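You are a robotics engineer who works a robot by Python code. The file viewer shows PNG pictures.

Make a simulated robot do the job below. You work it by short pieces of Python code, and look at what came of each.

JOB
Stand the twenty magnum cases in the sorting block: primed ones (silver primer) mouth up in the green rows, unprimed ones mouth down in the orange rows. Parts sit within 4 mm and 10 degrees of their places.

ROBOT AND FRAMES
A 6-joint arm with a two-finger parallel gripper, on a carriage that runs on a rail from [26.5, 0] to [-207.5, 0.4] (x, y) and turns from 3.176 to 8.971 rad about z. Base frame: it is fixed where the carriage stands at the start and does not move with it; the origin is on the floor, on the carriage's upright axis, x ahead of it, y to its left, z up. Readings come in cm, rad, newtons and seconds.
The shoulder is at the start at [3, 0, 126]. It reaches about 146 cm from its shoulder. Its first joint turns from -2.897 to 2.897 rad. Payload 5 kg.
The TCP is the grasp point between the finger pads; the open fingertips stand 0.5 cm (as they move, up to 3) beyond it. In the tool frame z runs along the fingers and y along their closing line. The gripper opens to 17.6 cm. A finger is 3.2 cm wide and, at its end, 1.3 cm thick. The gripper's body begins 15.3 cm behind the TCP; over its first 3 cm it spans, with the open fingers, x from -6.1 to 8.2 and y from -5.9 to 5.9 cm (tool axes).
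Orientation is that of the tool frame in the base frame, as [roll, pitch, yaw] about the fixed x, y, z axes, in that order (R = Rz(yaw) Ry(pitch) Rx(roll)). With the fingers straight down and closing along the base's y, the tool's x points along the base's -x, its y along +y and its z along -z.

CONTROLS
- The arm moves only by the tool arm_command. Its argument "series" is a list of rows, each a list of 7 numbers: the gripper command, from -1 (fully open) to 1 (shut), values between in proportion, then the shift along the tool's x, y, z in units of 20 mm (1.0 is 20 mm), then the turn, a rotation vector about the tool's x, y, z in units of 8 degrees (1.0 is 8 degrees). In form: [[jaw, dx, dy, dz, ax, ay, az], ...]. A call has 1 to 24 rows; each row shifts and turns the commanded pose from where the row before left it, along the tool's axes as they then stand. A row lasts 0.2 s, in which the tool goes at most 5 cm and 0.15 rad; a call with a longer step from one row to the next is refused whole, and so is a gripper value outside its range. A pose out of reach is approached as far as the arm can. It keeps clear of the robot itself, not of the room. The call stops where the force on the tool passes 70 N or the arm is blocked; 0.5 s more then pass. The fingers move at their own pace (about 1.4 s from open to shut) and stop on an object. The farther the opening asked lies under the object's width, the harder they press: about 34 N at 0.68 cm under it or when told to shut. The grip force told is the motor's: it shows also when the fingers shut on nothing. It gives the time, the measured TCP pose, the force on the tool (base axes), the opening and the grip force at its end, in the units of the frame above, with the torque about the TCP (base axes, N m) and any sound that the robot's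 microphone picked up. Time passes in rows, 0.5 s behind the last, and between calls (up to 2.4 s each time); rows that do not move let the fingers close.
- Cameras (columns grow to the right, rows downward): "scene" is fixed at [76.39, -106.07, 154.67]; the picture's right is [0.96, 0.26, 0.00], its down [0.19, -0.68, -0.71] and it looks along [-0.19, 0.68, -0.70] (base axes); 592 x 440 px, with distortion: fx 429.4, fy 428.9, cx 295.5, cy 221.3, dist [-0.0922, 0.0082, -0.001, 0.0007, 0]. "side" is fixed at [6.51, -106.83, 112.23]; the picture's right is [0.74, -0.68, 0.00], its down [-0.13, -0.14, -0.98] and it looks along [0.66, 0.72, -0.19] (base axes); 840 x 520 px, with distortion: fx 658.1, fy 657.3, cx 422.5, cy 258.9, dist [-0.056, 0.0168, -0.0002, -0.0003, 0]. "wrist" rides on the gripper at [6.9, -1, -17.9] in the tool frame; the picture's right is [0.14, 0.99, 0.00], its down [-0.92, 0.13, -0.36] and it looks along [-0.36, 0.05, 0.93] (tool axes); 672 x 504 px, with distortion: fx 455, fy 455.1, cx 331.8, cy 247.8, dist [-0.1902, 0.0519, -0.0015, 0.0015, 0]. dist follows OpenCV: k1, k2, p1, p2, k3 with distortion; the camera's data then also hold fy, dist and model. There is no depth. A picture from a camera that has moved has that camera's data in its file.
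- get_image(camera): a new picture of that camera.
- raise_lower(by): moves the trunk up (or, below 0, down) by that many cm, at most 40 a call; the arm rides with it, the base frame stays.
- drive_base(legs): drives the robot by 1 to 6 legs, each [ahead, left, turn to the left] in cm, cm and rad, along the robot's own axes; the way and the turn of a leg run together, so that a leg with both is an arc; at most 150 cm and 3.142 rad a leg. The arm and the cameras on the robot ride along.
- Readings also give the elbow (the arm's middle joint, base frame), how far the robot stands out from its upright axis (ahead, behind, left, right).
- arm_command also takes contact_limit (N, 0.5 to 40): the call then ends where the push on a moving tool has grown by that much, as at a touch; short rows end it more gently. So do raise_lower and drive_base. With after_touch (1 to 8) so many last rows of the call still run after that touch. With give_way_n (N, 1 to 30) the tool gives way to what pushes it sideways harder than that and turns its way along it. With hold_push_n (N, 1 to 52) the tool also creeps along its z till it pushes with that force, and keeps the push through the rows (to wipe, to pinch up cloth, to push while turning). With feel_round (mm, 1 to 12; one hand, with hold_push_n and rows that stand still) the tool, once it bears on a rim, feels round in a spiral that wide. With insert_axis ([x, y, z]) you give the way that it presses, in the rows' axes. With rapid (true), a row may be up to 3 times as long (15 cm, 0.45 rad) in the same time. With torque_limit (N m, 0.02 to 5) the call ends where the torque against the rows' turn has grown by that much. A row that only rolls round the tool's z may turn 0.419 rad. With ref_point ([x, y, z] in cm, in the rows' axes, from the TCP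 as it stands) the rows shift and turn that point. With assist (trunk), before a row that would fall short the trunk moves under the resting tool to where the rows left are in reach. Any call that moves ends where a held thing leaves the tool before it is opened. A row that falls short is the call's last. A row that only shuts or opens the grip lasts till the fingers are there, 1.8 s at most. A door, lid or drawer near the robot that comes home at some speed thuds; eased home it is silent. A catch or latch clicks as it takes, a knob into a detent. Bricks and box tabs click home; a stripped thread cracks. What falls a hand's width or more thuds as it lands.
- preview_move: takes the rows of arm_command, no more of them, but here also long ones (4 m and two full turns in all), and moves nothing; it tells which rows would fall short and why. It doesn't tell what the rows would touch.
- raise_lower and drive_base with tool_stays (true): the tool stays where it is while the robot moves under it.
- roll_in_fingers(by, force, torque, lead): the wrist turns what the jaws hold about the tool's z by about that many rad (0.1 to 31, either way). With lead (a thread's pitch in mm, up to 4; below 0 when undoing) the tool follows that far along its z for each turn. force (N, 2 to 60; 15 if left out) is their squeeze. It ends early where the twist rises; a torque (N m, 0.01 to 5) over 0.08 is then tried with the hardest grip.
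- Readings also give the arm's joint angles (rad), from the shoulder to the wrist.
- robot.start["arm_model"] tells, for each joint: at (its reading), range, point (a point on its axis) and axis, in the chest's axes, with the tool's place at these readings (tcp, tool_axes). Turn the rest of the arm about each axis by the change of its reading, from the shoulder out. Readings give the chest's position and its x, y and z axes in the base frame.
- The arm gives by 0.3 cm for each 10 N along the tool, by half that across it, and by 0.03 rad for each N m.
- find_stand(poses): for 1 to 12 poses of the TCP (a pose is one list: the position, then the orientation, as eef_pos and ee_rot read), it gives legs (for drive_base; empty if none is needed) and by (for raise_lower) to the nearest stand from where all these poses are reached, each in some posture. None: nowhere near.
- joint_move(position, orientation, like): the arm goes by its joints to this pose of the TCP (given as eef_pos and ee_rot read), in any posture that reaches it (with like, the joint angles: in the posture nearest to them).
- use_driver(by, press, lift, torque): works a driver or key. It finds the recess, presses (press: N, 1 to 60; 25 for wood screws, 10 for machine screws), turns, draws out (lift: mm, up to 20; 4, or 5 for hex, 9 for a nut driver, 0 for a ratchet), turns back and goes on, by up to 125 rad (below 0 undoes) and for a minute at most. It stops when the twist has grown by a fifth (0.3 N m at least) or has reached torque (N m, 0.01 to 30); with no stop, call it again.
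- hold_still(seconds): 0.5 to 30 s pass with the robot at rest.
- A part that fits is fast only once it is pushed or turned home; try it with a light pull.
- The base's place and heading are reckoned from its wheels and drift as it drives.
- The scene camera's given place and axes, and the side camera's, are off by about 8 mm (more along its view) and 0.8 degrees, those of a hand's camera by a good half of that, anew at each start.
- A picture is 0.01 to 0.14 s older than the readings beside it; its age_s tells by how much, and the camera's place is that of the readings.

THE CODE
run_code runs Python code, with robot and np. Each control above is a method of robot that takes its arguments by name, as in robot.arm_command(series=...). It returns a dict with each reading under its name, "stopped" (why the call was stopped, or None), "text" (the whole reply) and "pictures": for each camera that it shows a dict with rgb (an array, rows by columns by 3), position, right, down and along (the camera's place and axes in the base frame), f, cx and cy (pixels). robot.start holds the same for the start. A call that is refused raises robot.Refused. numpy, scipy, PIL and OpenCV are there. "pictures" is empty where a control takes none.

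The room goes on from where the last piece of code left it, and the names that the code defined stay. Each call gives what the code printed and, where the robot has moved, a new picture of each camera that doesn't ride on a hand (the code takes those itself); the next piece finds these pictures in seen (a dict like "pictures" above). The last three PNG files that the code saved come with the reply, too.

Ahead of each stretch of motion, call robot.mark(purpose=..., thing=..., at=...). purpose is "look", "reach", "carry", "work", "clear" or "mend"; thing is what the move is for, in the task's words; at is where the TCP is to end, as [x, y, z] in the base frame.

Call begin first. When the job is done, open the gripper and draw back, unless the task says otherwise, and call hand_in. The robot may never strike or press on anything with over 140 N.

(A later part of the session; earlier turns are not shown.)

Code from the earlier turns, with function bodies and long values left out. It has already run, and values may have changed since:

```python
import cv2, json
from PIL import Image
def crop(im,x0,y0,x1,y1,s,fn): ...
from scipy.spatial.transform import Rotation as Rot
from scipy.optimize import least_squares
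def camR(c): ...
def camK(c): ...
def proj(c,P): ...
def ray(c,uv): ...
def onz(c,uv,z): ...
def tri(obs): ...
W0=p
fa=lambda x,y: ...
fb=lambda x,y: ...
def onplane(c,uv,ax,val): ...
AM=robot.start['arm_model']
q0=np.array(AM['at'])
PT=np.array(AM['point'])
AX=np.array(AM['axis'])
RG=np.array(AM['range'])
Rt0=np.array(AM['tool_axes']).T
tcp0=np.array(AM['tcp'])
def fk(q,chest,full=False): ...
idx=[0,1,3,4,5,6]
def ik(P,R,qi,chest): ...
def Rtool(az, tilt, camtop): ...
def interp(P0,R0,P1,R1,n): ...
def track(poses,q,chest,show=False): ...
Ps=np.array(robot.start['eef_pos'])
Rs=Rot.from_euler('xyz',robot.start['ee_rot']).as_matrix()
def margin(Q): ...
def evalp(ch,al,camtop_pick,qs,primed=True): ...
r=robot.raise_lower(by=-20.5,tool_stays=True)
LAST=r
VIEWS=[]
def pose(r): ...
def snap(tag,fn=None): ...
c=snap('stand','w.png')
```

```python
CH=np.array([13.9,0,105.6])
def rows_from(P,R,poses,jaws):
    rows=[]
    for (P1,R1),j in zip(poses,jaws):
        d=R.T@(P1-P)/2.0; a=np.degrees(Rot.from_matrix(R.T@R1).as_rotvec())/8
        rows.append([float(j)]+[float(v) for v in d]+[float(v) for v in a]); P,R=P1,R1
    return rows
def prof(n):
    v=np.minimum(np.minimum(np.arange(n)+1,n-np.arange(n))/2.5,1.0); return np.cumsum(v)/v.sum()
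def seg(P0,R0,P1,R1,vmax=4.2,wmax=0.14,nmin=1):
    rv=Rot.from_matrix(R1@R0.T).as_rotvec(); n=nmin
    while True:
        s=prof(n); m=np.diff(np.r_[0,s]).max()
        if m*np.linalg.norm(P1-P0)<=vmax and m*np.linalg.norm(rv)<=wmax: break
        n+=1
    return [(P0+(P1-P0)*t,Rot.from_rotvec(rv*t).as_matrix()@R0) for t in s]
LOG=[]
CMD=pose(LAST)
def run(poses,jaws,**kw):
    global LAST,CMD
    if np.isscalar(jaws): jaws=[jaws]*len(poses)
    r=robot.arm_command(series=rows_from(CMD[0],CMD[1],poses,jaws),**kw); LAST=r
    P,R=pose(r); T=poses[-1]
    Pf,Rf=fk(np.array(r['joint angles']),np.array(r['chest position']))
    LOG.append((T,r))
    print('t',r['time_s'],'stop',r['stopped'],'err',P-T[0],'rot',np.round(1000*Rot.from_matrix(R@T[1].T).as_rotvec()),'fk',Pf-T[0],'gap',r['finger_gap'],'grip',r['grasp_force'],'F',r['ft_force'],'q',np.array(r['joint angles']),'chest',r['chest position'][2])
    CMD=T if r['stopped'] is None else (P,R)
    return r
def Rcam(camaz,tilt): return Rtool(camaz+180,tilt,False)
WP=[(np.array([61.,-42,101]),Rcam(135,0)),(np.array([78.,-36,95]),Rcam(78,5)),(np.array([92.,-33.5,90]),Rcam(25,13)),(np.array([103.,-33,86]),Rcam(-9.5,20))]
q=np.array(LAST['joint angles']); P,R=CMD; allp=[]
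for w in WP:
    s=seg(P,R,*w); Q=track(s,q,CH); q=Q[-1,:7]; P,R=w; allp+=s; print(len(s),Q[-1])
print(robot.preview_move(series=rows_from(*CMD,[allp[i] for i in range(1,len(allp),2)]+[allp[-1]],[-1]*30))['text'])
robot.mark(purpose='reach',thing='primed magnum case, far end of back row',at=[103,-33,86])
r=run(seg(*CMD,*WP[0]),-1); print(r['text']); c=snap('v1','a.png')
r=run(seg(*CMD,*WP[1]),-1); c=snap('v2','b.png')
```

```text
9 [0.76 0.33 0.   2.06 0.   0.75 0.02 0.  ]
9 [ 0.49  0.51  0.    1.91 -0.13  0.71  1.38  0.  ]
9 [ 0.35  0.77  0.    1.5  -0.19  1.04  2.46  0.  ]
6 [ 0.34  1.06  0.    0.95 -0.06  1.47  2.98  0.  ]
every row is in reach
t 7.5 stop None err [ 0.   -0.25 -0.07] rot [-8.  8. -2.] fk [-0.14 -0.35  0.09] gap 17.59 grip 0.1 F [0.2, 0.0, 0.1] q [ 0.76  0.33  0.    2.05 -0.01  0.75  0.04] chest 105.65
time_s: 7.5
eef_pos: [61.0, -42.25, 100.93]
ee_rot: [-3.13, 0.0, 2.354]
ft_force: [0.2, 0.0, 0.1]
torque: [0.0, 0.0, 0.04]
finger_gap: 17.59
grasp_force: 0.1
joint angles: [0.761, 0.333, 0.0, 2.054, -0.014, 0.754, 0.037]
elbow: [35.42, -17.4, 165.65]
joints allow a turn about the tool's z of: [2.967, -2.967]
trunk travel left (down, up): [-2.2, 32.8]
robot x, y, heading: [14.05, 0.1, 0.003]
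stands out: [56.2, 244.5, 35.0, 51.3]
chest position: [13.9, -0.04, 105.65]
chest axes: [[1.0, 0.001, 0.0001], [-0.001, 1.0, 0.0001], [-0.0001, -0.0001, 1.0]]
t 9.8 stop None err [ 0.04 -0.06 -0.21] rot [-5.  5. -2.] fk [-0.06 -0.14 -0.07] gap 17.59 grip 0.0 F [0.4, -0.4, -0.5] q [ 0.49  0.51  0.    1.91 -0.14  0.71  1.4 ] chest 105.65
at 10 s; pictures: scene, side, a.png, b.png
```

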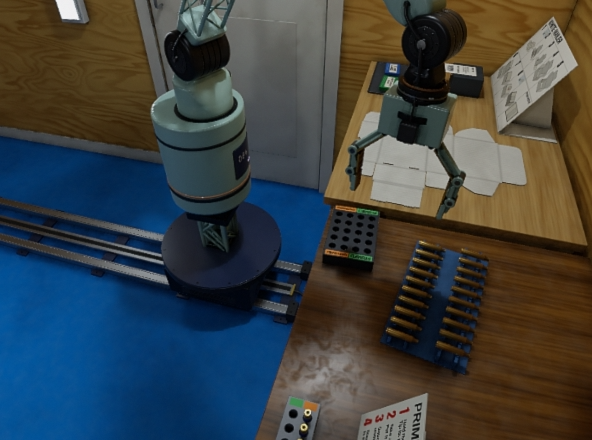

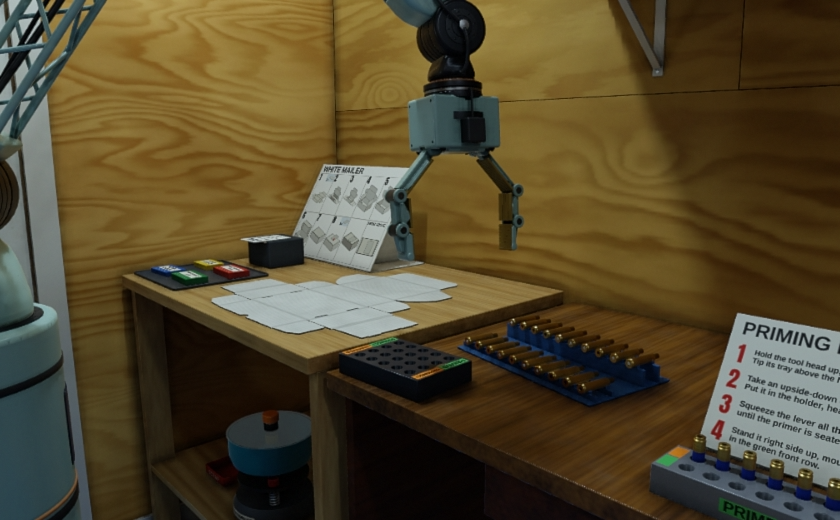

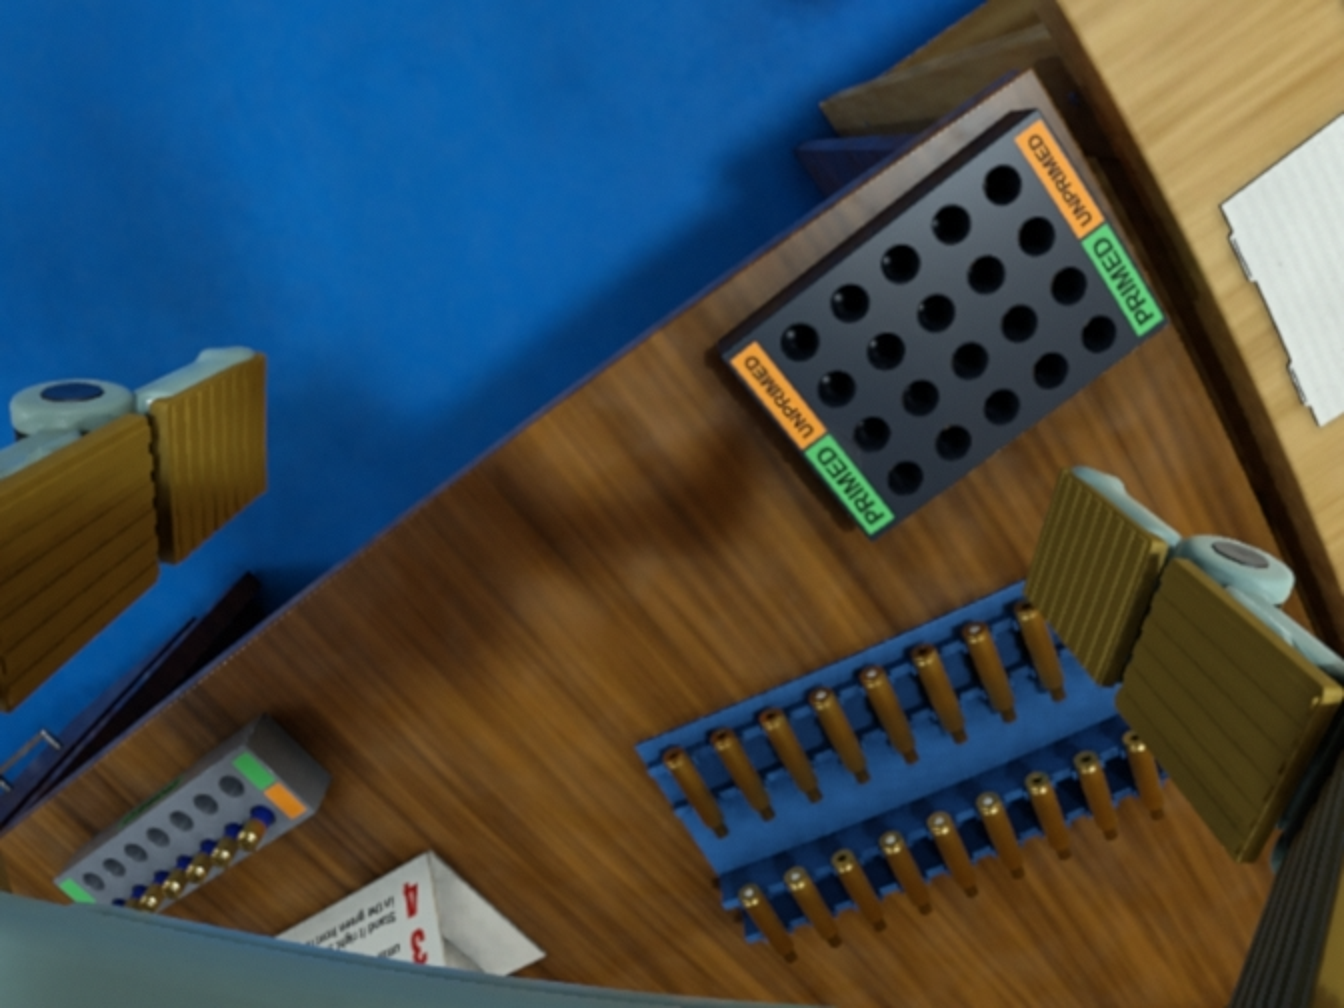

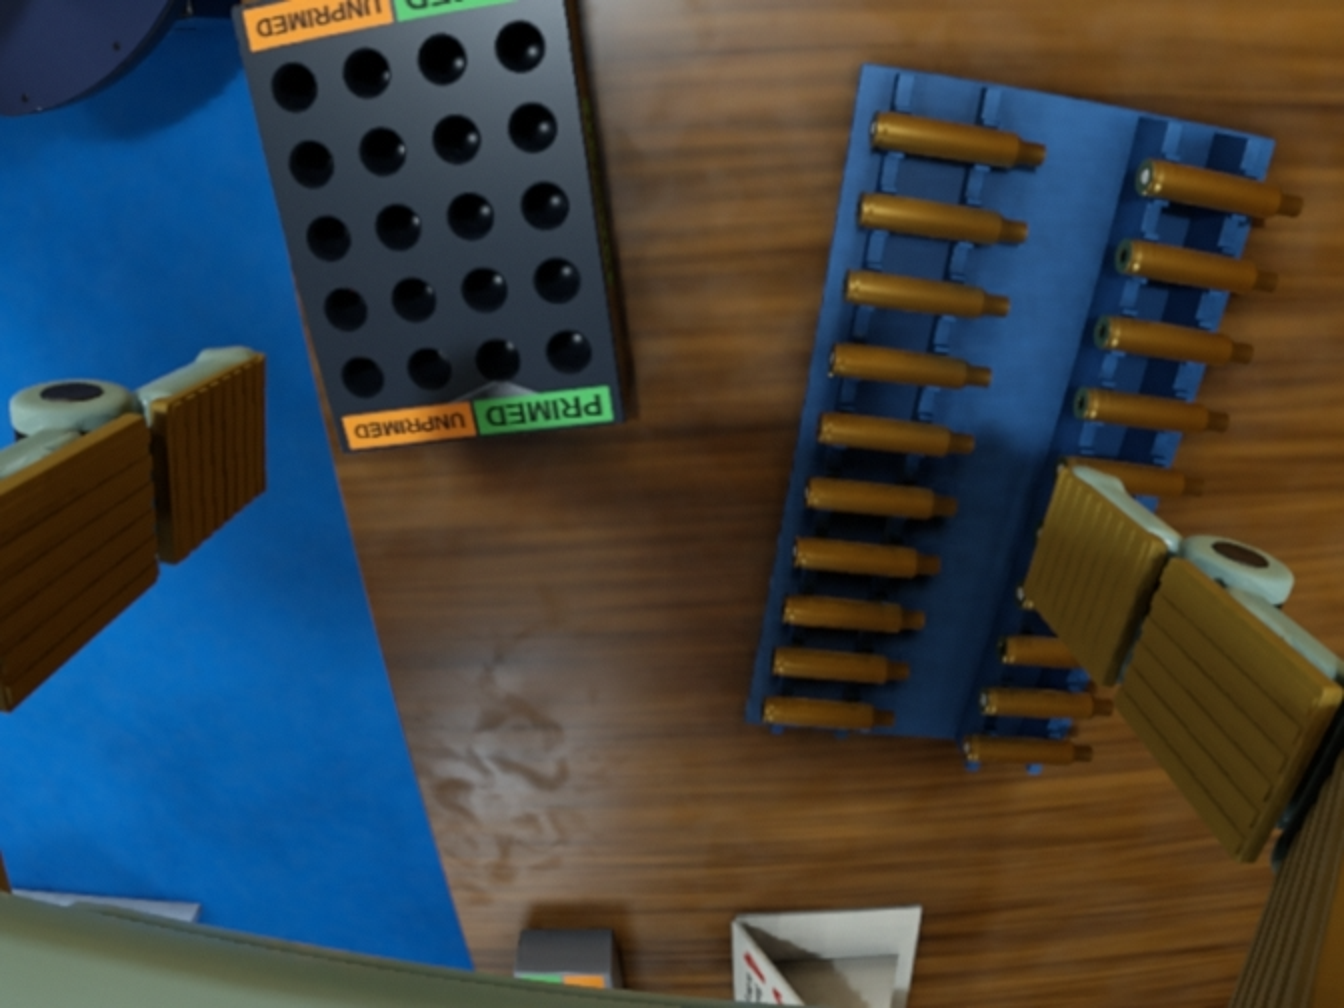

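```python
s=seg(*CMD,*WP[2])
r=run(s,list(np.minimum(0.78,np.linspace(-0.6,1.4,len(s))))); c=snap('v3','a.png')
crop(VIEWS[2]['rgb'],410,20,670,220,5,'b.png')
```

```text
t 12.1 stop None err [ 0.12 -0.25 -0.17] rot [-4.  5. -4.] fk [-0.06 -0.26 -0.01] gap 1.92 grip 0.0 F [-0.1, -0.8, 0.3] q [ 0.36  0.77  0.    1.5  -0.19  1.05  2.46] chest 105.65
at 12 s; pictures: scene, side, a.png, b.png
```

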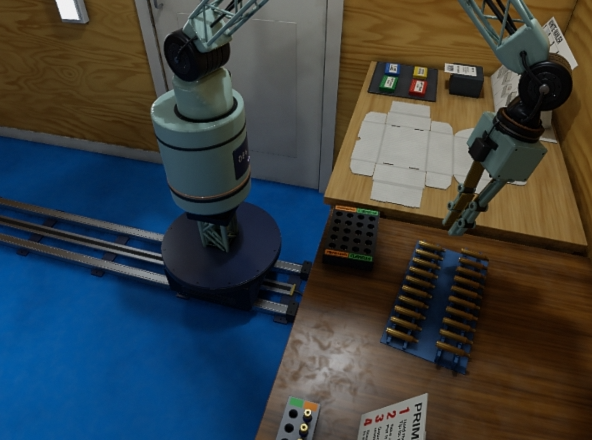

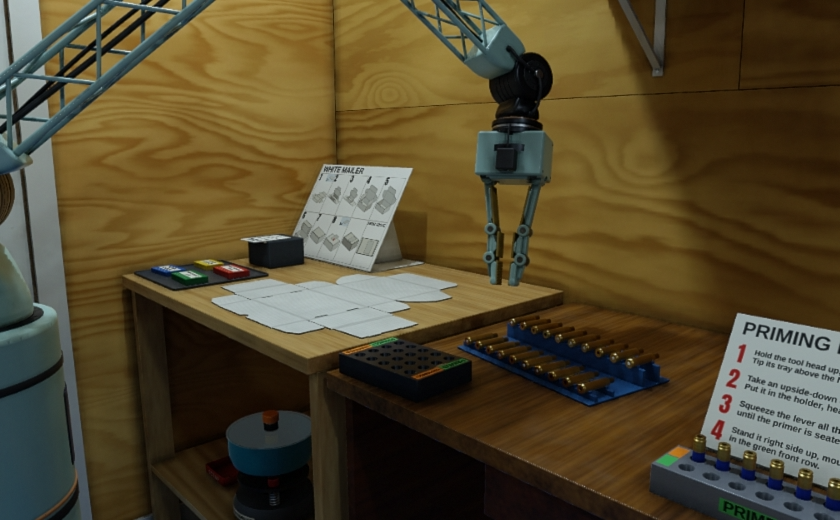

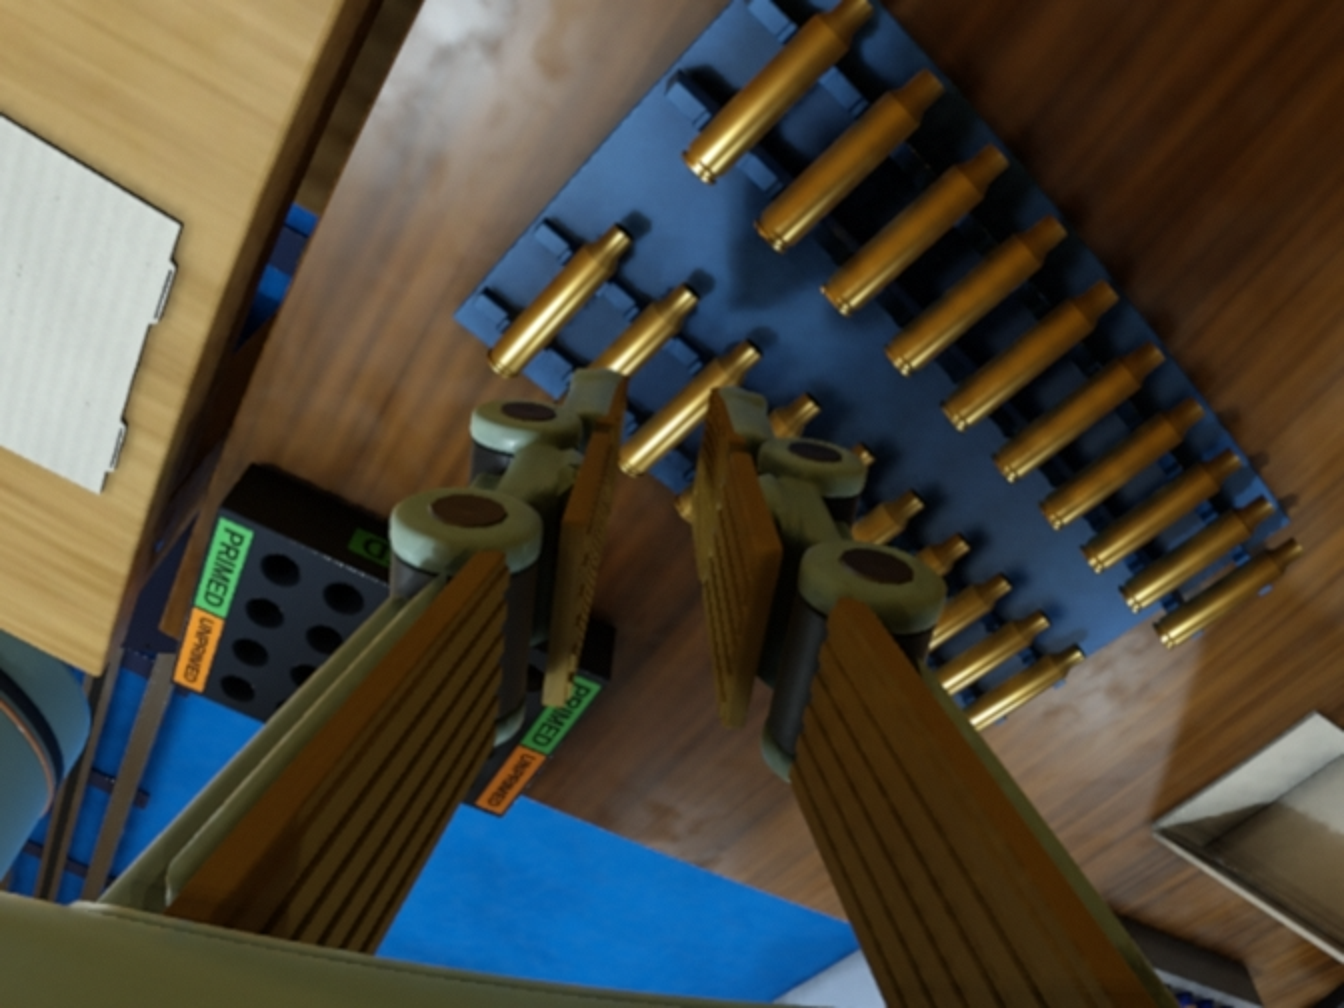

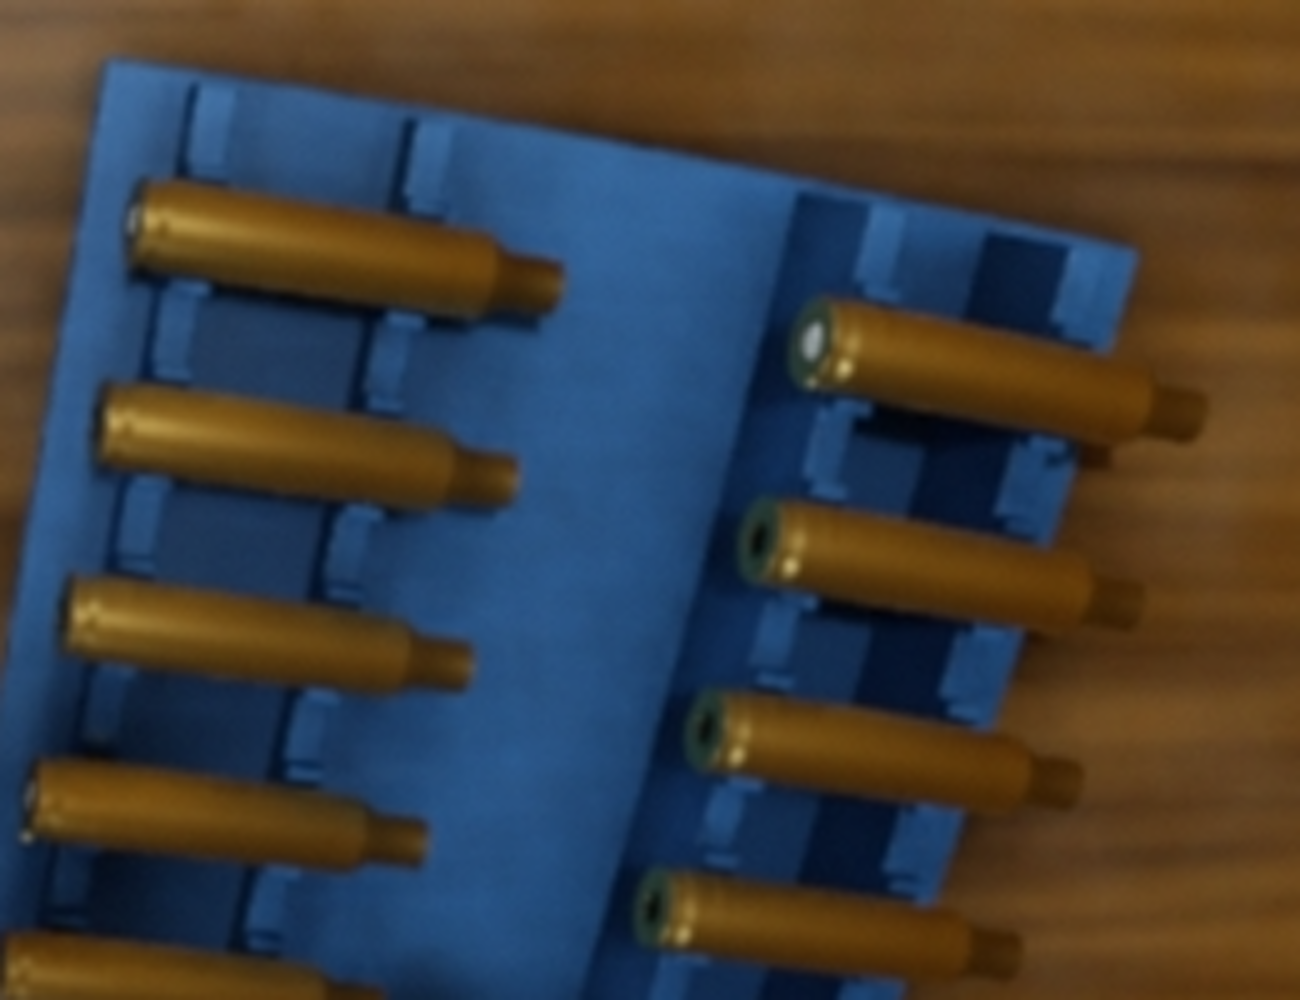

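```python
np.set_printoptions(precision=3)
for c in VIEWS:
    print(c['tag'],c['R'].T@(c['position']-c['P']),np.round(1000*Rot.from_matrix(c['R'].T@camR(c).T).as_rotvec(),1),c['age_s'])
print(Rs.T@(W0['position']-Ps),np.round(1000*Rot.from_matrix(Rs.T@camR(W0).T).as_rotvec(),1))
c2=robot.get_image(camera='wrist')['pictures']['wrist']; print(c2['position'],VIEWS[-1]['position'],np.abs(c2['rgb'].astype(int)-VIEWS[-1]['rgb']).mean())
h=lambda x,y:((x+.5)/2-.5,(y+.5)/2-.5)
V=VIEWS
for n,o in [('h00',[(0,955,738),(1,798,342),(2,362,377)]),('h04',[(0,1110,743),(1,1001,185),(2,294,87),(3,237,688)]),('h30',[(0,926,837),(1,905,478),(2,568,351)]),('h34',[(0,1073,840),(1,1098,333),(2,519,46),(3,281,569)]),
  ('f9head',[(0,967,946),(2,874,131),(3,503,364)]),('f9mouth',[(2,1044,155),(3,623,233)]),('b9head',[(2,1146,177),(3,697,168)]),('b0head',[(1,749,894),(2,970,749),(3,1162,637)]),('b0mouth',[(1,789,957),(2,1090,753),(3,1298,545)]),('plate',[(0,990,926),(2,863,64),(3,454,317)])]:
    print(n,*tri([(V[i],h(x,y)) for i,x,y in o]))
```

```text
stand [  6.824  -1.008 -18.037] [-303.5 -266.1 1413.6] 0.031
v1 [  6.935  -0.938 -17.98 ] [-308.5 -262.8 1412.3] 0.035
v2 [  6.948  -1.006 -18.15 ] [-303.5 -264.7 1413.8] 0.018
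v3 [  6.843  -1.074 -18.008] [-304.4 -264.6 1416.1] 0.036
[  6.802  -0.953 -17.887] [-303.2 -264.5 1414.4]
[101.48 -28.22 105.77] [101.48 -28.22 105.77] 3.125097434807256
h00 [ 65.579 -38.233  78.52 ] [array([ 1.4, -0.7]), array([ 0.1, -0.2]), array([2. , 2.2])]
h04 [ 65.091 -26.947  78.43 ] [array([ 1.9, -0.3]), array([ 0. , -0.5]), array([2.6, 1.7]), array([1.1, 0.4])]
h30 [ 74.037 -37.813  78.54 ] [array([ 1.5, -0.7]), array([-0.3, -0.1]), array([2.2, 2.2])]
h34 [ 73.542 -26.57   78.487] [array([ 2.2, -0.8]), array([-0.1,  0.2]), array([3. , 2.2]), array([0.9, 0.5])]
f9head [ 86.083 -30.408  77.142] [array([ 1.9, -1.1]), array([2.6, 1.8]), array([1.7, 0.7])]
f9mouth [ 92.435 -31.358  77.221] [array([0. , 0.5]), array([-0.4, -0.3])]
b9head [ 95.836 -31.991  78.873] [array([0. , 0.1]), array([-0.1, -0.1])]
b0head [ 91.065 -58.656  79.007] [array([ 0.3, -0.1]), array([-0.5,  0.1]), array([ 0.6, -0. ])]
b0mouth [ 97.519 -59.95   78.776] [array([ 0.5, -0. ]), array([-0.8,  0.7]), array([ 0.4, -0.6])]
plate [ 85.875 -28.026  75.274] [array([ 1.3, -0.2]), array([0.4, 2.1]), array([ 1. , -0.7])]
at 12 s; pictures: none, as the robot has not moved
```

```python
from scipy.ndimage import map_coordinates, gaussian_filter
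M0t=np.array([6.88,-1.0,-17.94]); M0R=Rot.from_rotvec([-.3042,-.2645,1.4141]).as_matrix()
def rv(v): return Rot.from_rotvec(v).as_matrix()
def toolmeas(c):
    Rc=camR(c).T@M0R.T; Rm=rv(0.5*Rot.from_matrix(Rc@c['R'].T).as_rotvec())@c['R']
    return 0.5*(c['P']+c['position']-Rm@M0t),Rm
def mkcam(P,R,he):
    Rc=R@M0R@rv(he[3:]); d={k:W0[k] for k in ('f','fy','cx','cy','dist')}
    d.update(position=P+R@(M0t+he[:3]),right=Rc[:,0],down=Rc[:,1],along=Rc[:,2]); return d
def poly(ps):
    m=np.zeros((504,672),np.uint8)
    for p_ in ps: cv2.fillPoly(m,[(np.array(p_)/2).astype(np.int32)],1)
    return cv2.dilate(m,np.ones((9,9),np.uint8))>0
body=[(0,885),(300,930),(830,1000),(830,1008),(0,1008)]
MOPEN=poly([body,[(0,380),(250,340),(270,355),(270,495),(10,715),(0,715)],[(1065,460),(1290,545),(1344,640),(1344,1008),(1230,1008),(1235,860),(1020,595)]])
MCL=poly([body,[(570,365),(635,375),(600,620),(560,710),(380,960),(100,905),(390,590),(388,500),(470,470),(470,400)],[(712,385),(765,390),(865,455),(945,580),(945,680),(1170,1008),(860,1008),(765,750),(715,725),(690,520)]])
def Rz(a): return np.array([[np.cos(a),-np.sin(a),0],[np.sin(a),np.cos(a),0],[0,0,1]])
# block: x,y,z,yaw,pitch,radius ; rack: x,y,yaw,pitch,rowdx,zf,zb ; case: L,r0,r1,rn
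G=dict(he=np.zeros(6),blk=np.array([65.58,-38.23,78.5,0.046,2.825,0.76]),rack=np.array([81.4,-57.0,-0.175,3.0,9.9,77.1,78.9]),cs=np.array([6.6,0.65,0.62,0.43]),off=np.zeros((20,3)))
def hole(i,j,g=None):
    b=(g or G)['blk']; return b[:3]+Rz(b[3])@np.array([i*b[4],j*b[4],0])
def case(k,g=None):
    g=g or G; a=g['rack']; row,j=divmod(k,10); o=g['off'][k]
    mid=np.array([a[0],a[1],0])+Rz(a[2])@np.array([row*a[4]+o[0]+3,j*a[3]+o[1],a[5+row]]); ax=Rz(a[2]+o[2])[:,0]
    return mid-3*ax,ax
TH=np.linspace(0,2*np.pi,20,endpoint=False)
def hole_pts(g):
    C=np.array([hole(i,j,g) for i in range(4) for j in range(5)]); n=np.c_[np.cos(TH),np.sin(TH),0*TH]
    return (C[:,None]+g['blk'][5]*n).reshape(-1,3),np.tile(n,(20,1))
SS=np.linspace(0.9,5.0,8)
def case_contour(H,ax,cp,cs):
    L,r0,r1,rn=cs; v=cp-H; v=v-ax*(v@ax); D=np.linalg.norm(v); v/=D; n=np.cross(ax,v); P=[];N=[]
    s=np.r_[SS,L-0.55,L-0.25]; rr=np.r_[r0+(r1-r0)*(SS-.9)/4.1,rn,rn]
    for sg in (1,-1):
        P.append(H+s[:,None]*ax+rr[:,None]*(sg*n+v*0.6/D)); N.append(np.tile(sg*n,(len(s),1)))
    an=np.array([-.5,0,.5])
    for s_,r_,sg in ((0,r0,-1),(L,rn,1)):
        C=H+s_*ax; facing=np.sign((cp-C)@ax*sg)
        P.append(C+r_*(-facing*np.cos(an)[:,None]*v+np.sin(an)[:,None]*n)); N.append(np.tile(sg*ax,(3,1)))
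    return np.vstack(P),np.vstack(N)
def case_pts(g,cp):
    o=[case_contour(*case(k,g),cp,g['cs']) for k in range(20)]
    return np.vstack([a for a,b in o]),np.vstack([b for a,b in o])
def edges(img,cam,P,N,mask,rad,thr):
    uv=proj(cam,P); n=proj(cam,P+0.02*N)-uv; n/=np.linalg.norm(n,axis=1)[:,None]
    t=np.arange(-rad-1,rad+1.01,.25); S=uv[:,None]+t[None,:,None]*n[:,None]
    pr=map_coordinates(img,[S[...,1],S[...,0]],order=3,mode='nearest'); gr=(pr[:,8:]-pr[:,:-8])/2; tt=t[4:-4]
    k=gr.argmax(1); kk=np.clip(k,1,len(tt)-2); ar=np.arange(len(k)); a,b,c_=gr[ar,kk-1],gr[ar,kk],gr[ar,kk+1]
    d=tt[kk]+.25*.5*(a-c_)/np.minimum(a-2*b+c_,-1e-9)
    Xc=(P-cam['position'])@camR(cam).T
    ins=(uv[:,0]>5)&(uv[:,0]<666)&(uv[:,1]>5)&(uv[:,1]<498)&(Xc[:,2]>5)&(np.hypot(Xc[:,0],Xc[:,1])<1.1*Xc[:,2])
    ok=ins&(k==kk)&(b>thr)&~mask[np.clip(uv[:,1],0,503).astype(int),np.clip(uv[:,0],0,671).astype(int)]
    return np.where(ok)[0],(uv+d[:,None]*n)[ok],n[ok]
def chans(c):
    f=c['rgb'].astype(float); return gaussian_filter(f.mean(2),.6),gaussian_filter(f[...,2]-f[...,0],.6)
for c in VIEWS:
    c['Pm'],c['Rm']=toolmeas(c); c['d']=np.zeros(6); c['mask']=MOPEN if c['gap']>10 else MCL; c['gone']=[]; c['filled']=[]
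def vpose(c,d=None):
    d=c['d'] if d is None else d
    return c['Pm']+d[:3],rv(d[3:])@c['Rm']
def vcam(c): return mkcam(*vpose(c),G['he'])
def detect(c,rad):
    gi,ci=chans(c); cam=vcam(c)
    i,uv,n=edges(gi,cam,*hole_pts(G),c['mask'],rad,3.5); k=~np.isin(i//20,c['filled']); c['eh']=(i[k],uv[k],n[k])
    i,uv,n=edges(ci,cam,*case_pts(G,cam['position']),c['mask'],rad,7); k=~np.isin(i//26,c['gone']); c['ec']=(i[k],uv[k],n[k])
def vres(c,g,d):
    cam=mkcam(*vpose(c,d),g['he']); o=[]
    for (i,uv,n),f in ((c['eh'],lambda:hole_pts(g)[0]),(c['ec'],lambda:case_pts(g,cam['position'])[0])):
        o.append(((proj(cam,f()[i])-uv)*n).sum(1) if len(i) else np.zeros(0))
    return o
def rob(e,s=.4): return np.sign(e)*s*np.sqrt(np.log1p((e/s)**2))
def BA(views,free=('he','blk','rack','cs','off'),sig=.6):
    x0=np.concatenate([G[k].ravel() for k in free]+[c['d'] for c in views])
    def un(x):
        g=dict(G); o=0
        for k in free: g[k]=x[o:o+G[k].size].reshape(G[k].shape); o+=G[k].size
        return g,x[o:].reshape(-1,6)
    def f(x):
        g,D=un(x); o=[g['he']/np.array([.35]*3+[.007]*3),(g['off']/[.1,.05,.01]).ravel()]
        for c,d in zip(views,D): o+=[rob(e)/sig for e in vres(c,g,d)]+[d/np.array([.055]*3+[.0012]*3)]
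        return np.concatenate(o)
    s=least_squares(f,x0,x_scale='jac',max_nfev=8); g,D=un(s.x); G.update(g)
    for c,d in zip(views,D): c['d']=d
    return s
def report(views):
    for k in ('he','blk','rack','cs'): print(k,np.round(G[k],4).tolist())
    for c in views:
        e=vres(c,G,c['d']); print(c['tag'],[(len(x),round(float(np.median(np.abs(x))),2) if len(x) else 0) for x in e],c['d'][:3],np.round(1000*c['d'][3:],1))
def overlay(c,fn,box=(0,0,672,504),s=2,extra=None,gam=1):
    x0,y0,x1,y1=box; im=cv2.resize((255*(c['rgb'][y0:y1,x0:x1]/255.)**gam).astype(np.uint8),None,fx=s,fy=s,interpolation=cv2.INTER_CUBIC); cam=vcam(c)
    sets=[(hole_pts(G)[0],(255,0,0)),(case_pts(G,cam['position'])[0][~np.isin(np.arange(520)//26,c['gone'])],(0,255,0))]+(extra or [])
    for P,col in sets:
        for u in proj(cam,P):
            if abs(u).max()<2000: cv2.circle(im,tuple(np.round(((u-[x0,y0]+.5)*s-.5)*16).astype(int).tolist()),16,col,-1,cv2.LINE_AA,4)
    Image.fromarray(im).save(fn)
# rough start from the hand-picked points
obs=[(lambda g:hole(0,0,g),[(0,955,738),(1,798,342),(2,362,377)]),(lambda g:hole(0,4,g),[(0,1110,743),(1,1001,185),(2,294,87),(3,237,688)]),(lambda g:hole(3,0,g),[(0,926,837),(1,905,478),(2,568,351)]),(lambda g:hole(3,4,g),[(0,1073,840),(1,1098,333),(2,519,46),(3,281,569)]),
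 (lambda g:case(9,g)[0],[(0,967,946),(2,874,131),(3,503,364)]),(lambda g:case(19,g)[0],[(2,1146,177),(3,697,168)]),(lambda g:case(10,g)[0],[(1,749,894),(2,970,749),(3,1162,637)]),(lambda g:case(0,g)[0],[(0,637,874),(1,674,757),(2,765,710)])]
def f(x):
    g=dict(G,he=x[:6],blk=np.r_[x[6:11],.76],rack=x[11:18]); o=[x[:6]/np.array([.35]*3+[.007]*3)]
    for F,L in obs:
        for i,a,b in L: o.append(proj(mkcam(*vpose(V[i]),g['he']),F(g))[0]-h(a,b))
    return np.concatenate(o)
s=least_squares(f,np.r_[G['he'],G['blk'][:5],G['rack']]); x=s.x; G.update(he=x[:6],blk=np.r_[x[6:11],.76],rack=x[11:18]); print(x,np.abs(s.fun).max())
import time; t0=time.time()
for rad in (3,2):
    for c in VIEWS: detect(c,rad)
    BA(VIEWS,free=('he','blk','rack','cs'))
for c in VIEWS: detect(c,1.5)
s=BA(VIEWS); report(VIEWS); print(G['off'].T,time.time()-t0)
print('sd',np.sqrt(np.diag(np.linalg.inv(s.jac.T@s.jac)))[:23])
overlay(V[2],'a.png'); overlay(V[3],'b.png')
```

```text
[ -0.255   0.245   0.118   0.     -0.001  -0.003  65.714 -38.344  78.612   0.049   2.787  81.336 -56.978  -0.174   2.98    9.907  77.225  79.062] 0.9033355775346763
he [-0.0744, 0.1644, 0.0287, -0.0031, -0.0009, -0.0041]
blk [65.6698, -38.3167, 78.7048, 0.0487, 2.7936, 0.8585]
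rack [81.217, -56.9765, -0.174, 2.9953, 10.0086, 77.1937, 78.9941]
cs [6.5668, 0.6615, 0.6331, 0.4046]
stand [(399, 0.2), (255, 0.22)] [ 0.005 -0.001 -0.004] [-0.4  0.8 -0.6]
v1 [(394, 0.07), (343, 0.15)] [-0.023  0.025 -0.005] [-0.4 -0.4  0.7]
v2 [(391, 0.13), (369, 0.14)] [ 0.012 -0.047 -0.005] [ 0.  -0.5 -0.3]
v3 [(116, 0.11), (322, 0.18)] [0.006 0.023 0.013] [0.  0.5 0.2]
[[-0.019 -0.013  0.009 -0.017  0.004  0.016 -0.001  0.008  0.006  0.007  0.006 -0.015 -0.007 -0.003  0.     0.001  0.005  0.008  0.004 -0.   ]
 [-0.001 -0.01  -0.012  0.001 -0.002  0.008  0.009  0.001  0.001 -0.01   0.    -0.005  0.007  0.009  0.008  0.004  0.    -0.003 -0.    -0.005]
 [-0.001  0.001  0.    -0.     0.    -0.002  0.001  0.003 -0.     0.002  0.001  0.004  0.003  0.003 -0.    -0.001 -0.003  0.    -0.002 -0.003]] 50.88672423362732
sd [0.117 0.122 0.328 0.001 0.002 0.003 0.09  0.069 0.346 0.003 0.009 0.003 0.066 0.053 0.004 0.01  0.059 0.348 0.346 0.024 0.005 0.005 0.005]
at 12 s; pictures: a.png, b.png
```

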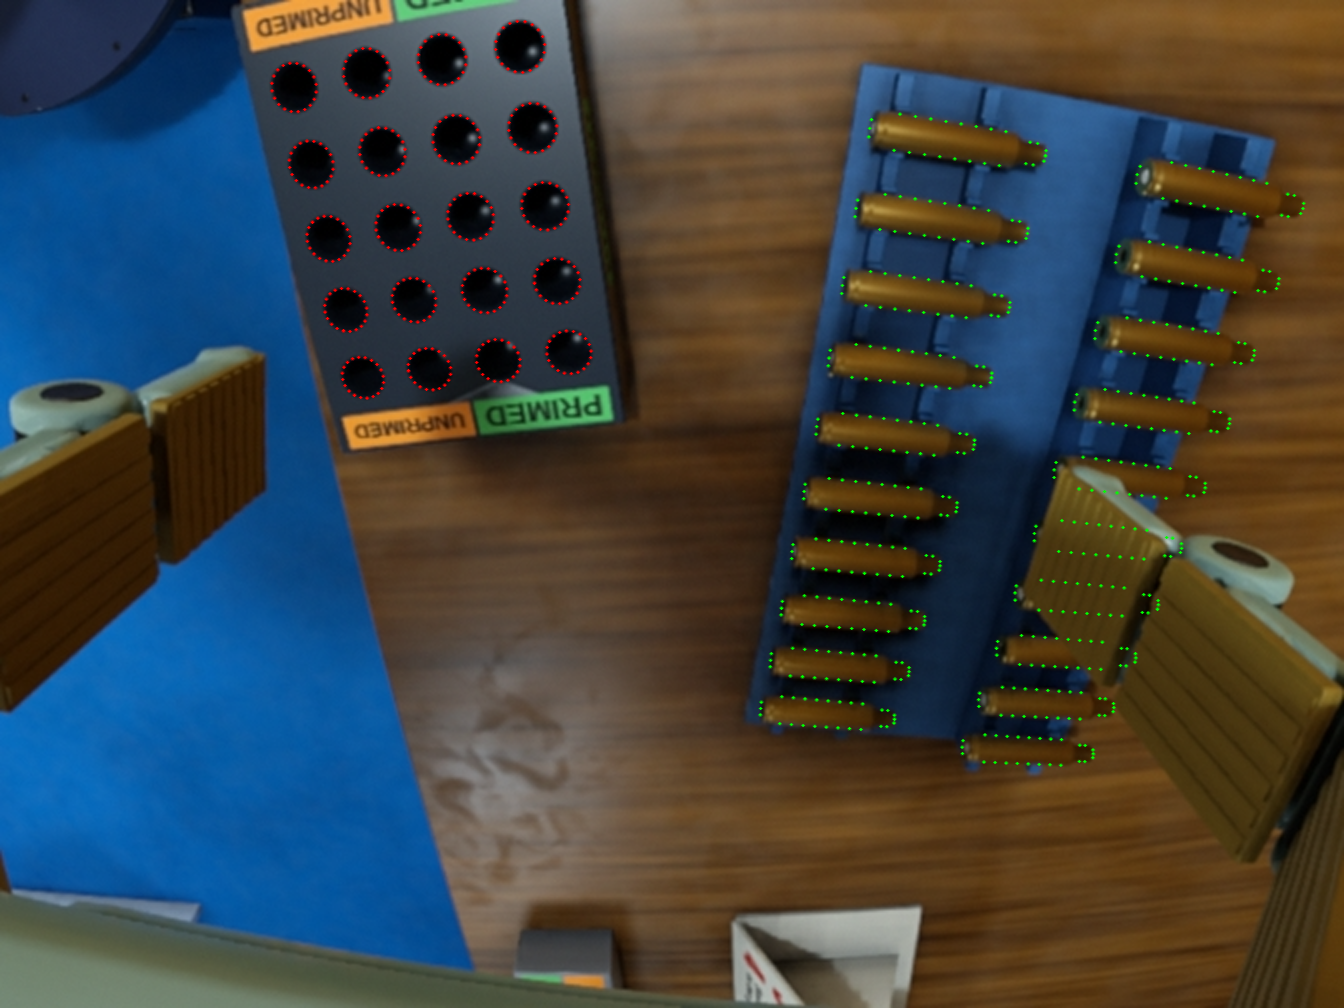

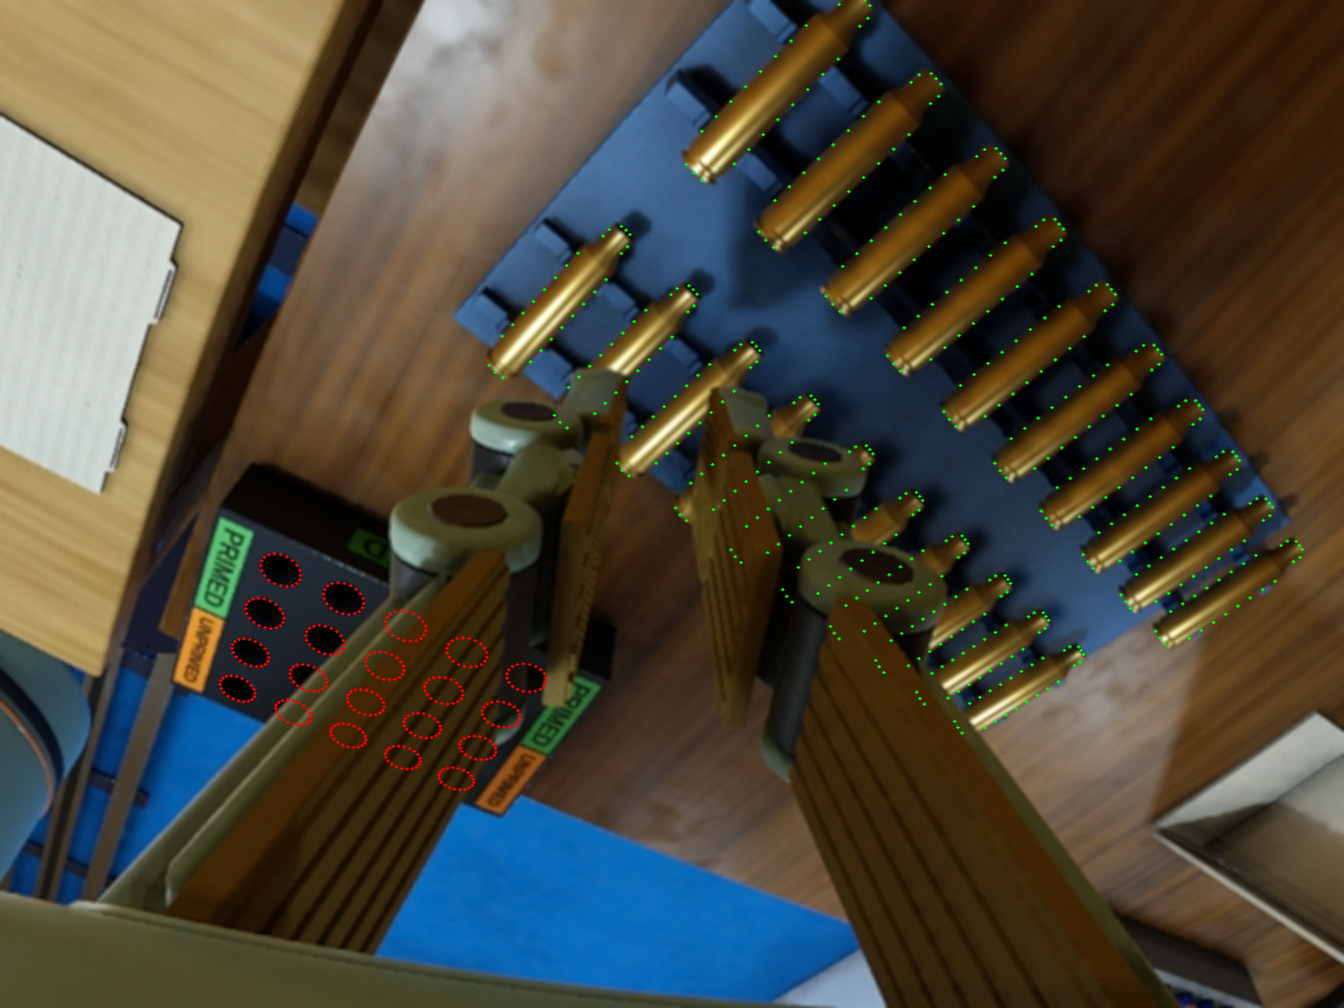

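```python
SIDE3=dict(seen['side']); SCENE3=dict(seen['scene'])
def avgpic(cam,n=6): return np.mean([robot.get_image(camera=cam)['pictures'][cam]['rgb'].astype(float) for _ in range(n)],0)
def gam(im,g=.7): return (255*(np.clip(im,0,255)/255.)**g).astype(np.uint8)
def zoom(im,x0,y0,x1,y1,s): return cv2.resize(im[y0:y1,x0:x1],None,fx=s,fy=s,interpolation=cv2.INTER_CUBIC)
wa=avgpic('wrist'); sa=avgpic('side')
Image.fromarray(np.hstack([zoom(gam(V[0]['rgb']),70,165,150,295,7),zoom(gam(V[1]['rgb']),505,220,605,350,7)])).save('a.png')
Image.fromarray(zoom(gam(wa),265,170,405,280,9)).save('b.png')
Image.fromarray(zoom(gam(sa),465,205,555,305,10)).save('c.png')
```

```text
at 12 s; pictures: a.png, b.png, c.png
```

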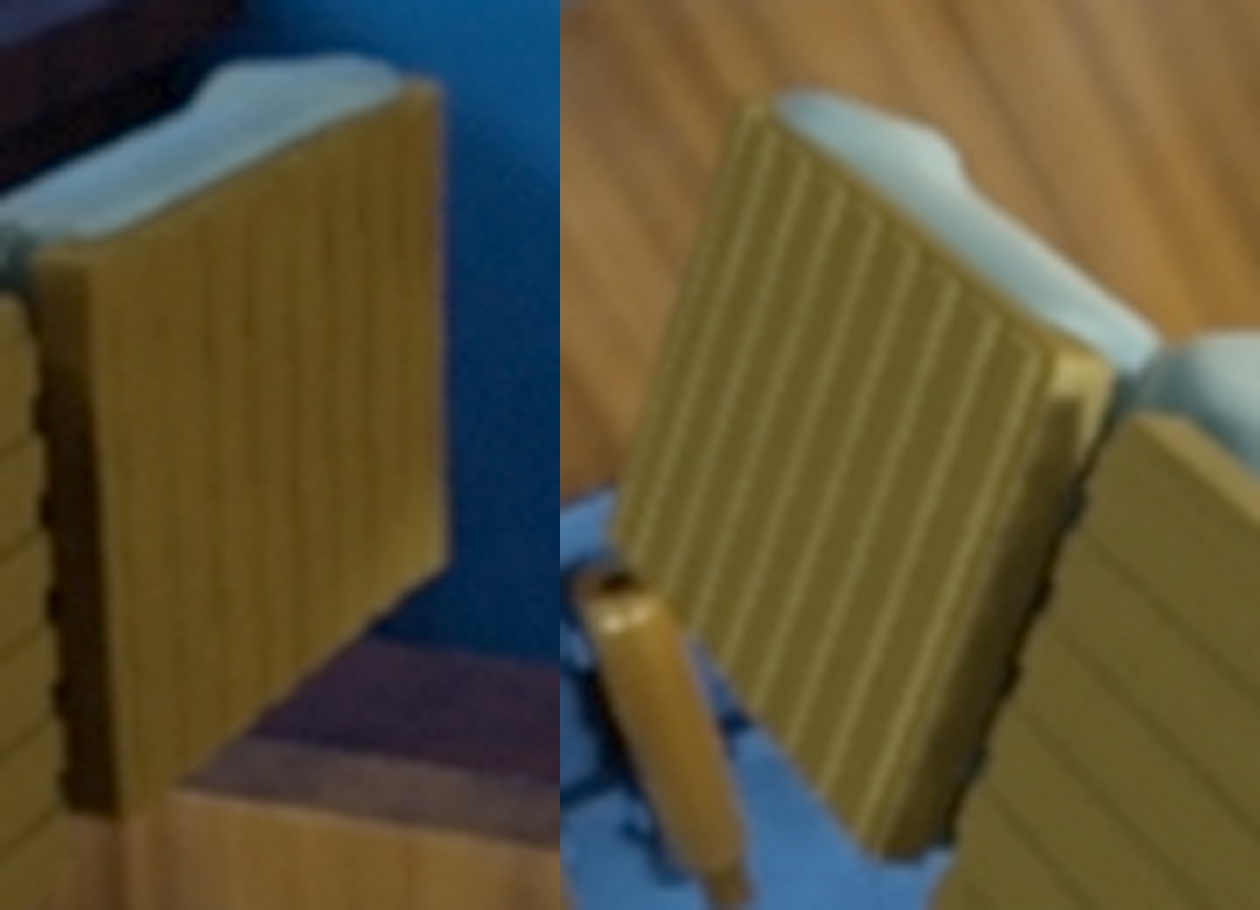

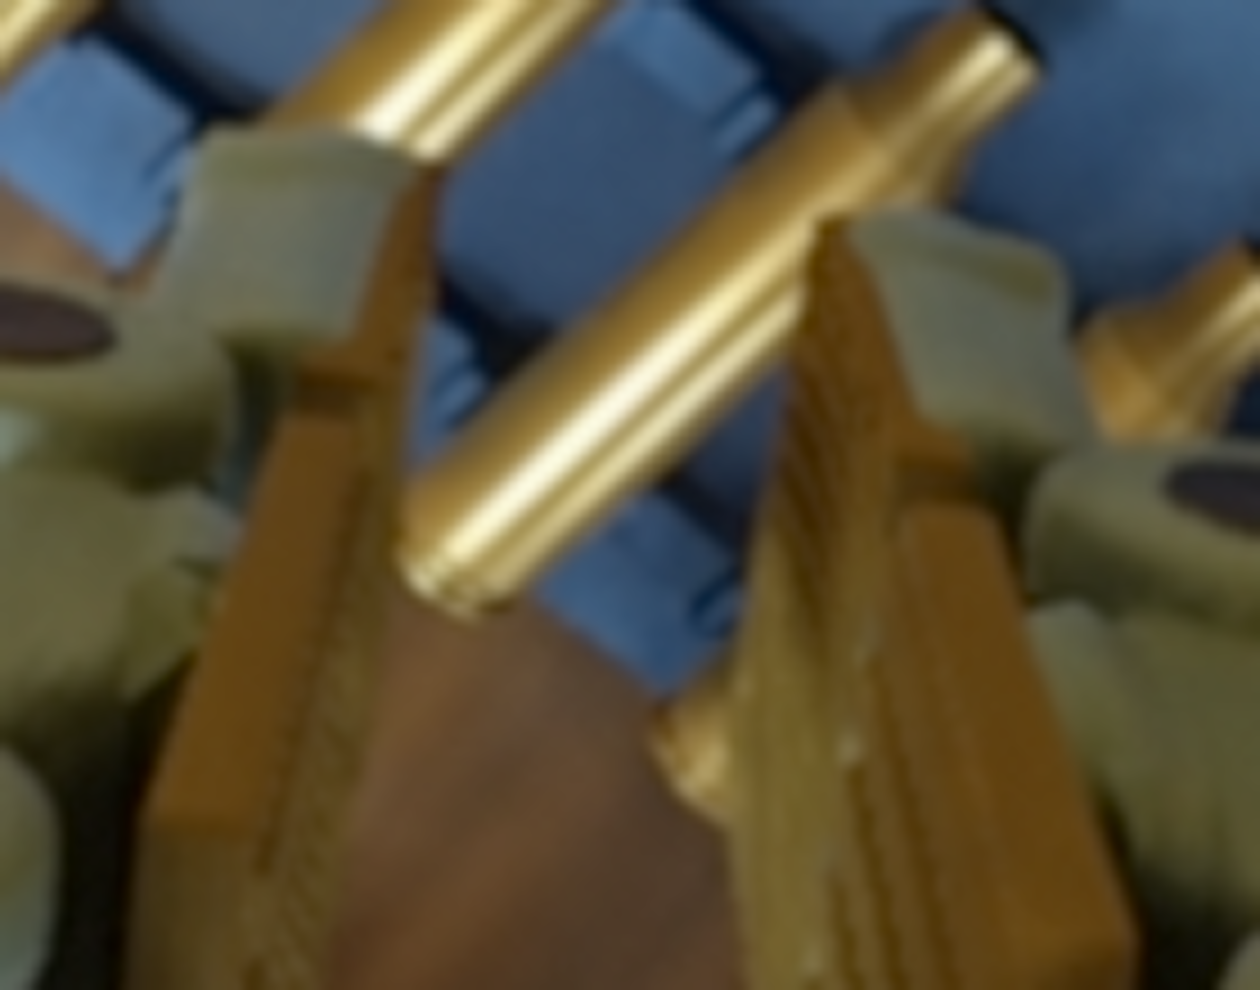

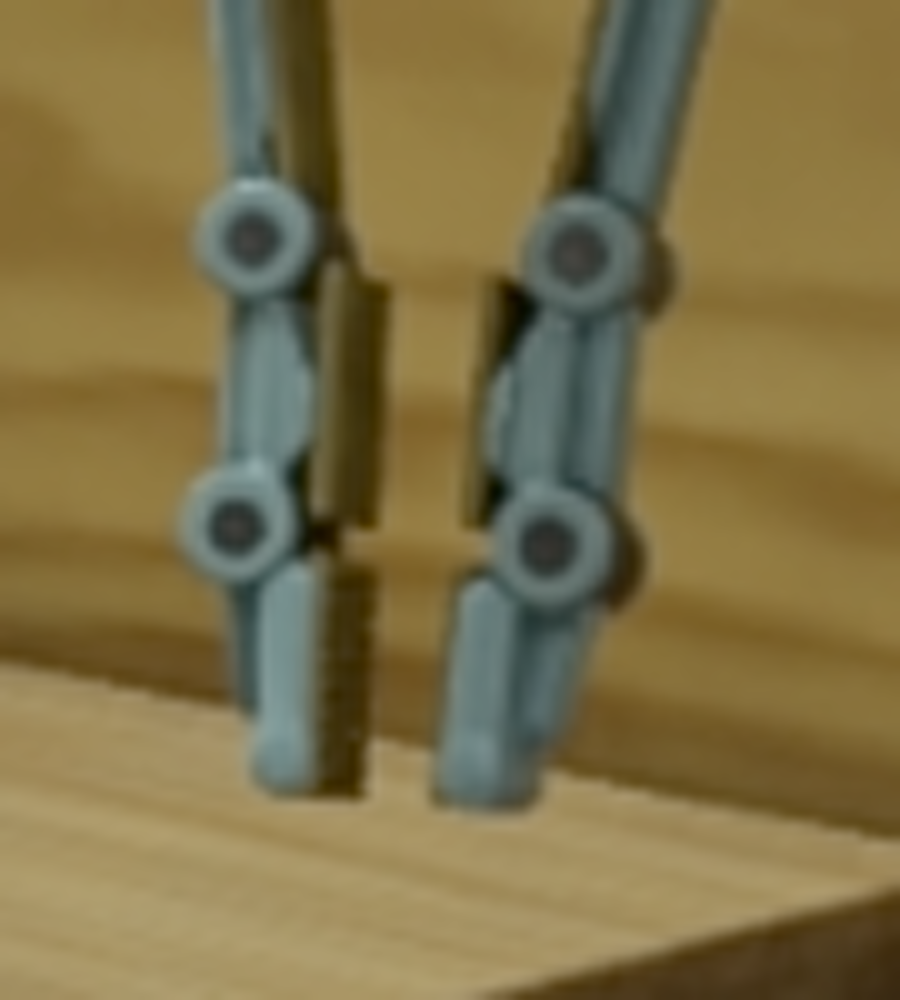

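```python
zf=lambda x0,y0,s:(lambda x,y:np.array([(x+.5)/s-.5+x0,(y+.5)/s-.5+y0]))
zl=zf(70,165,7); zr=zf(505-80,220,7); zc=zf(265,170,9)
tc=lambda he=None: mkcam(np.zeros(3),np.eye(3),G['he'] if he is None else he)
PADL=[zl(442,85),zl(448,568),zl(95,258),zl(122,820)]; PADR=[zr(742,97),zr(610,535),zr(1050,345),zr(880,862)]
print(onplane(tc(),PADL,1,-8.795)); print(onplane(tc(),PADR,1,8.795))
print(onplane(tc(),[zc(445,165),zc(812,222)],0,1.6))
def f(x):
    c=tc(np.r_[x[:3],G['he'][3:]+x[3:6]]); w,zb=x[6:8]
    P=np.array([[w,1,.5],[-w,1,.5],[w,1,zb],[-w,1,zb]])
    return np.r_[(proj(c,P*[1,-8.795,1])-PADL).ravel(),(proj(c,P*[1,8.795,1])-PADR).ravel(),x[3:6]/.002*.5]
s=least_squares(f,np.r_[G['he'][:3],0,0,0,1.6,-3]); print(s.x,s.fun.round(1))
HEpad=np.r_[s.x[:3],G['he'][3:]+s.x[3:6]]
print(onplane(tc(HEpad),[zc(445,165),zc(812,222)],0,s.x[6]))
```

```text
[[ 1.636 -8.795  0.625]
 [-1.585 -8.795  0.647]
 [ 1.749 -8.795 -3.676]
 [-1.3   -8.795 -3.759]]
[[ 1.598  8.795  0.518]
 [-1.508  8.795  0.447]
 [ 1.685  8.795 -3.568]
 [-1.368  8.795 -3.766]]
[[ 1.6   -0.98   2.907]
 [ 1.6    0.95   2.789]]
[-0.313  0.218 -0.005  0.007 -0.002 -0.002  1.561 -3.633] [-1.  -0.4 -1.4 -1.7  0.6  0.7  1.4  1.3  0.8 -1.   0.2 -0.9  0.9  0.9 -1.8  0.2  1.9 -0.4 -0.4]
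[[ 1.561 -0.984  2.694]
 [ 1.561  0.927  2.586]]
at 12 s; pictures: none, as the robot has not moved
```

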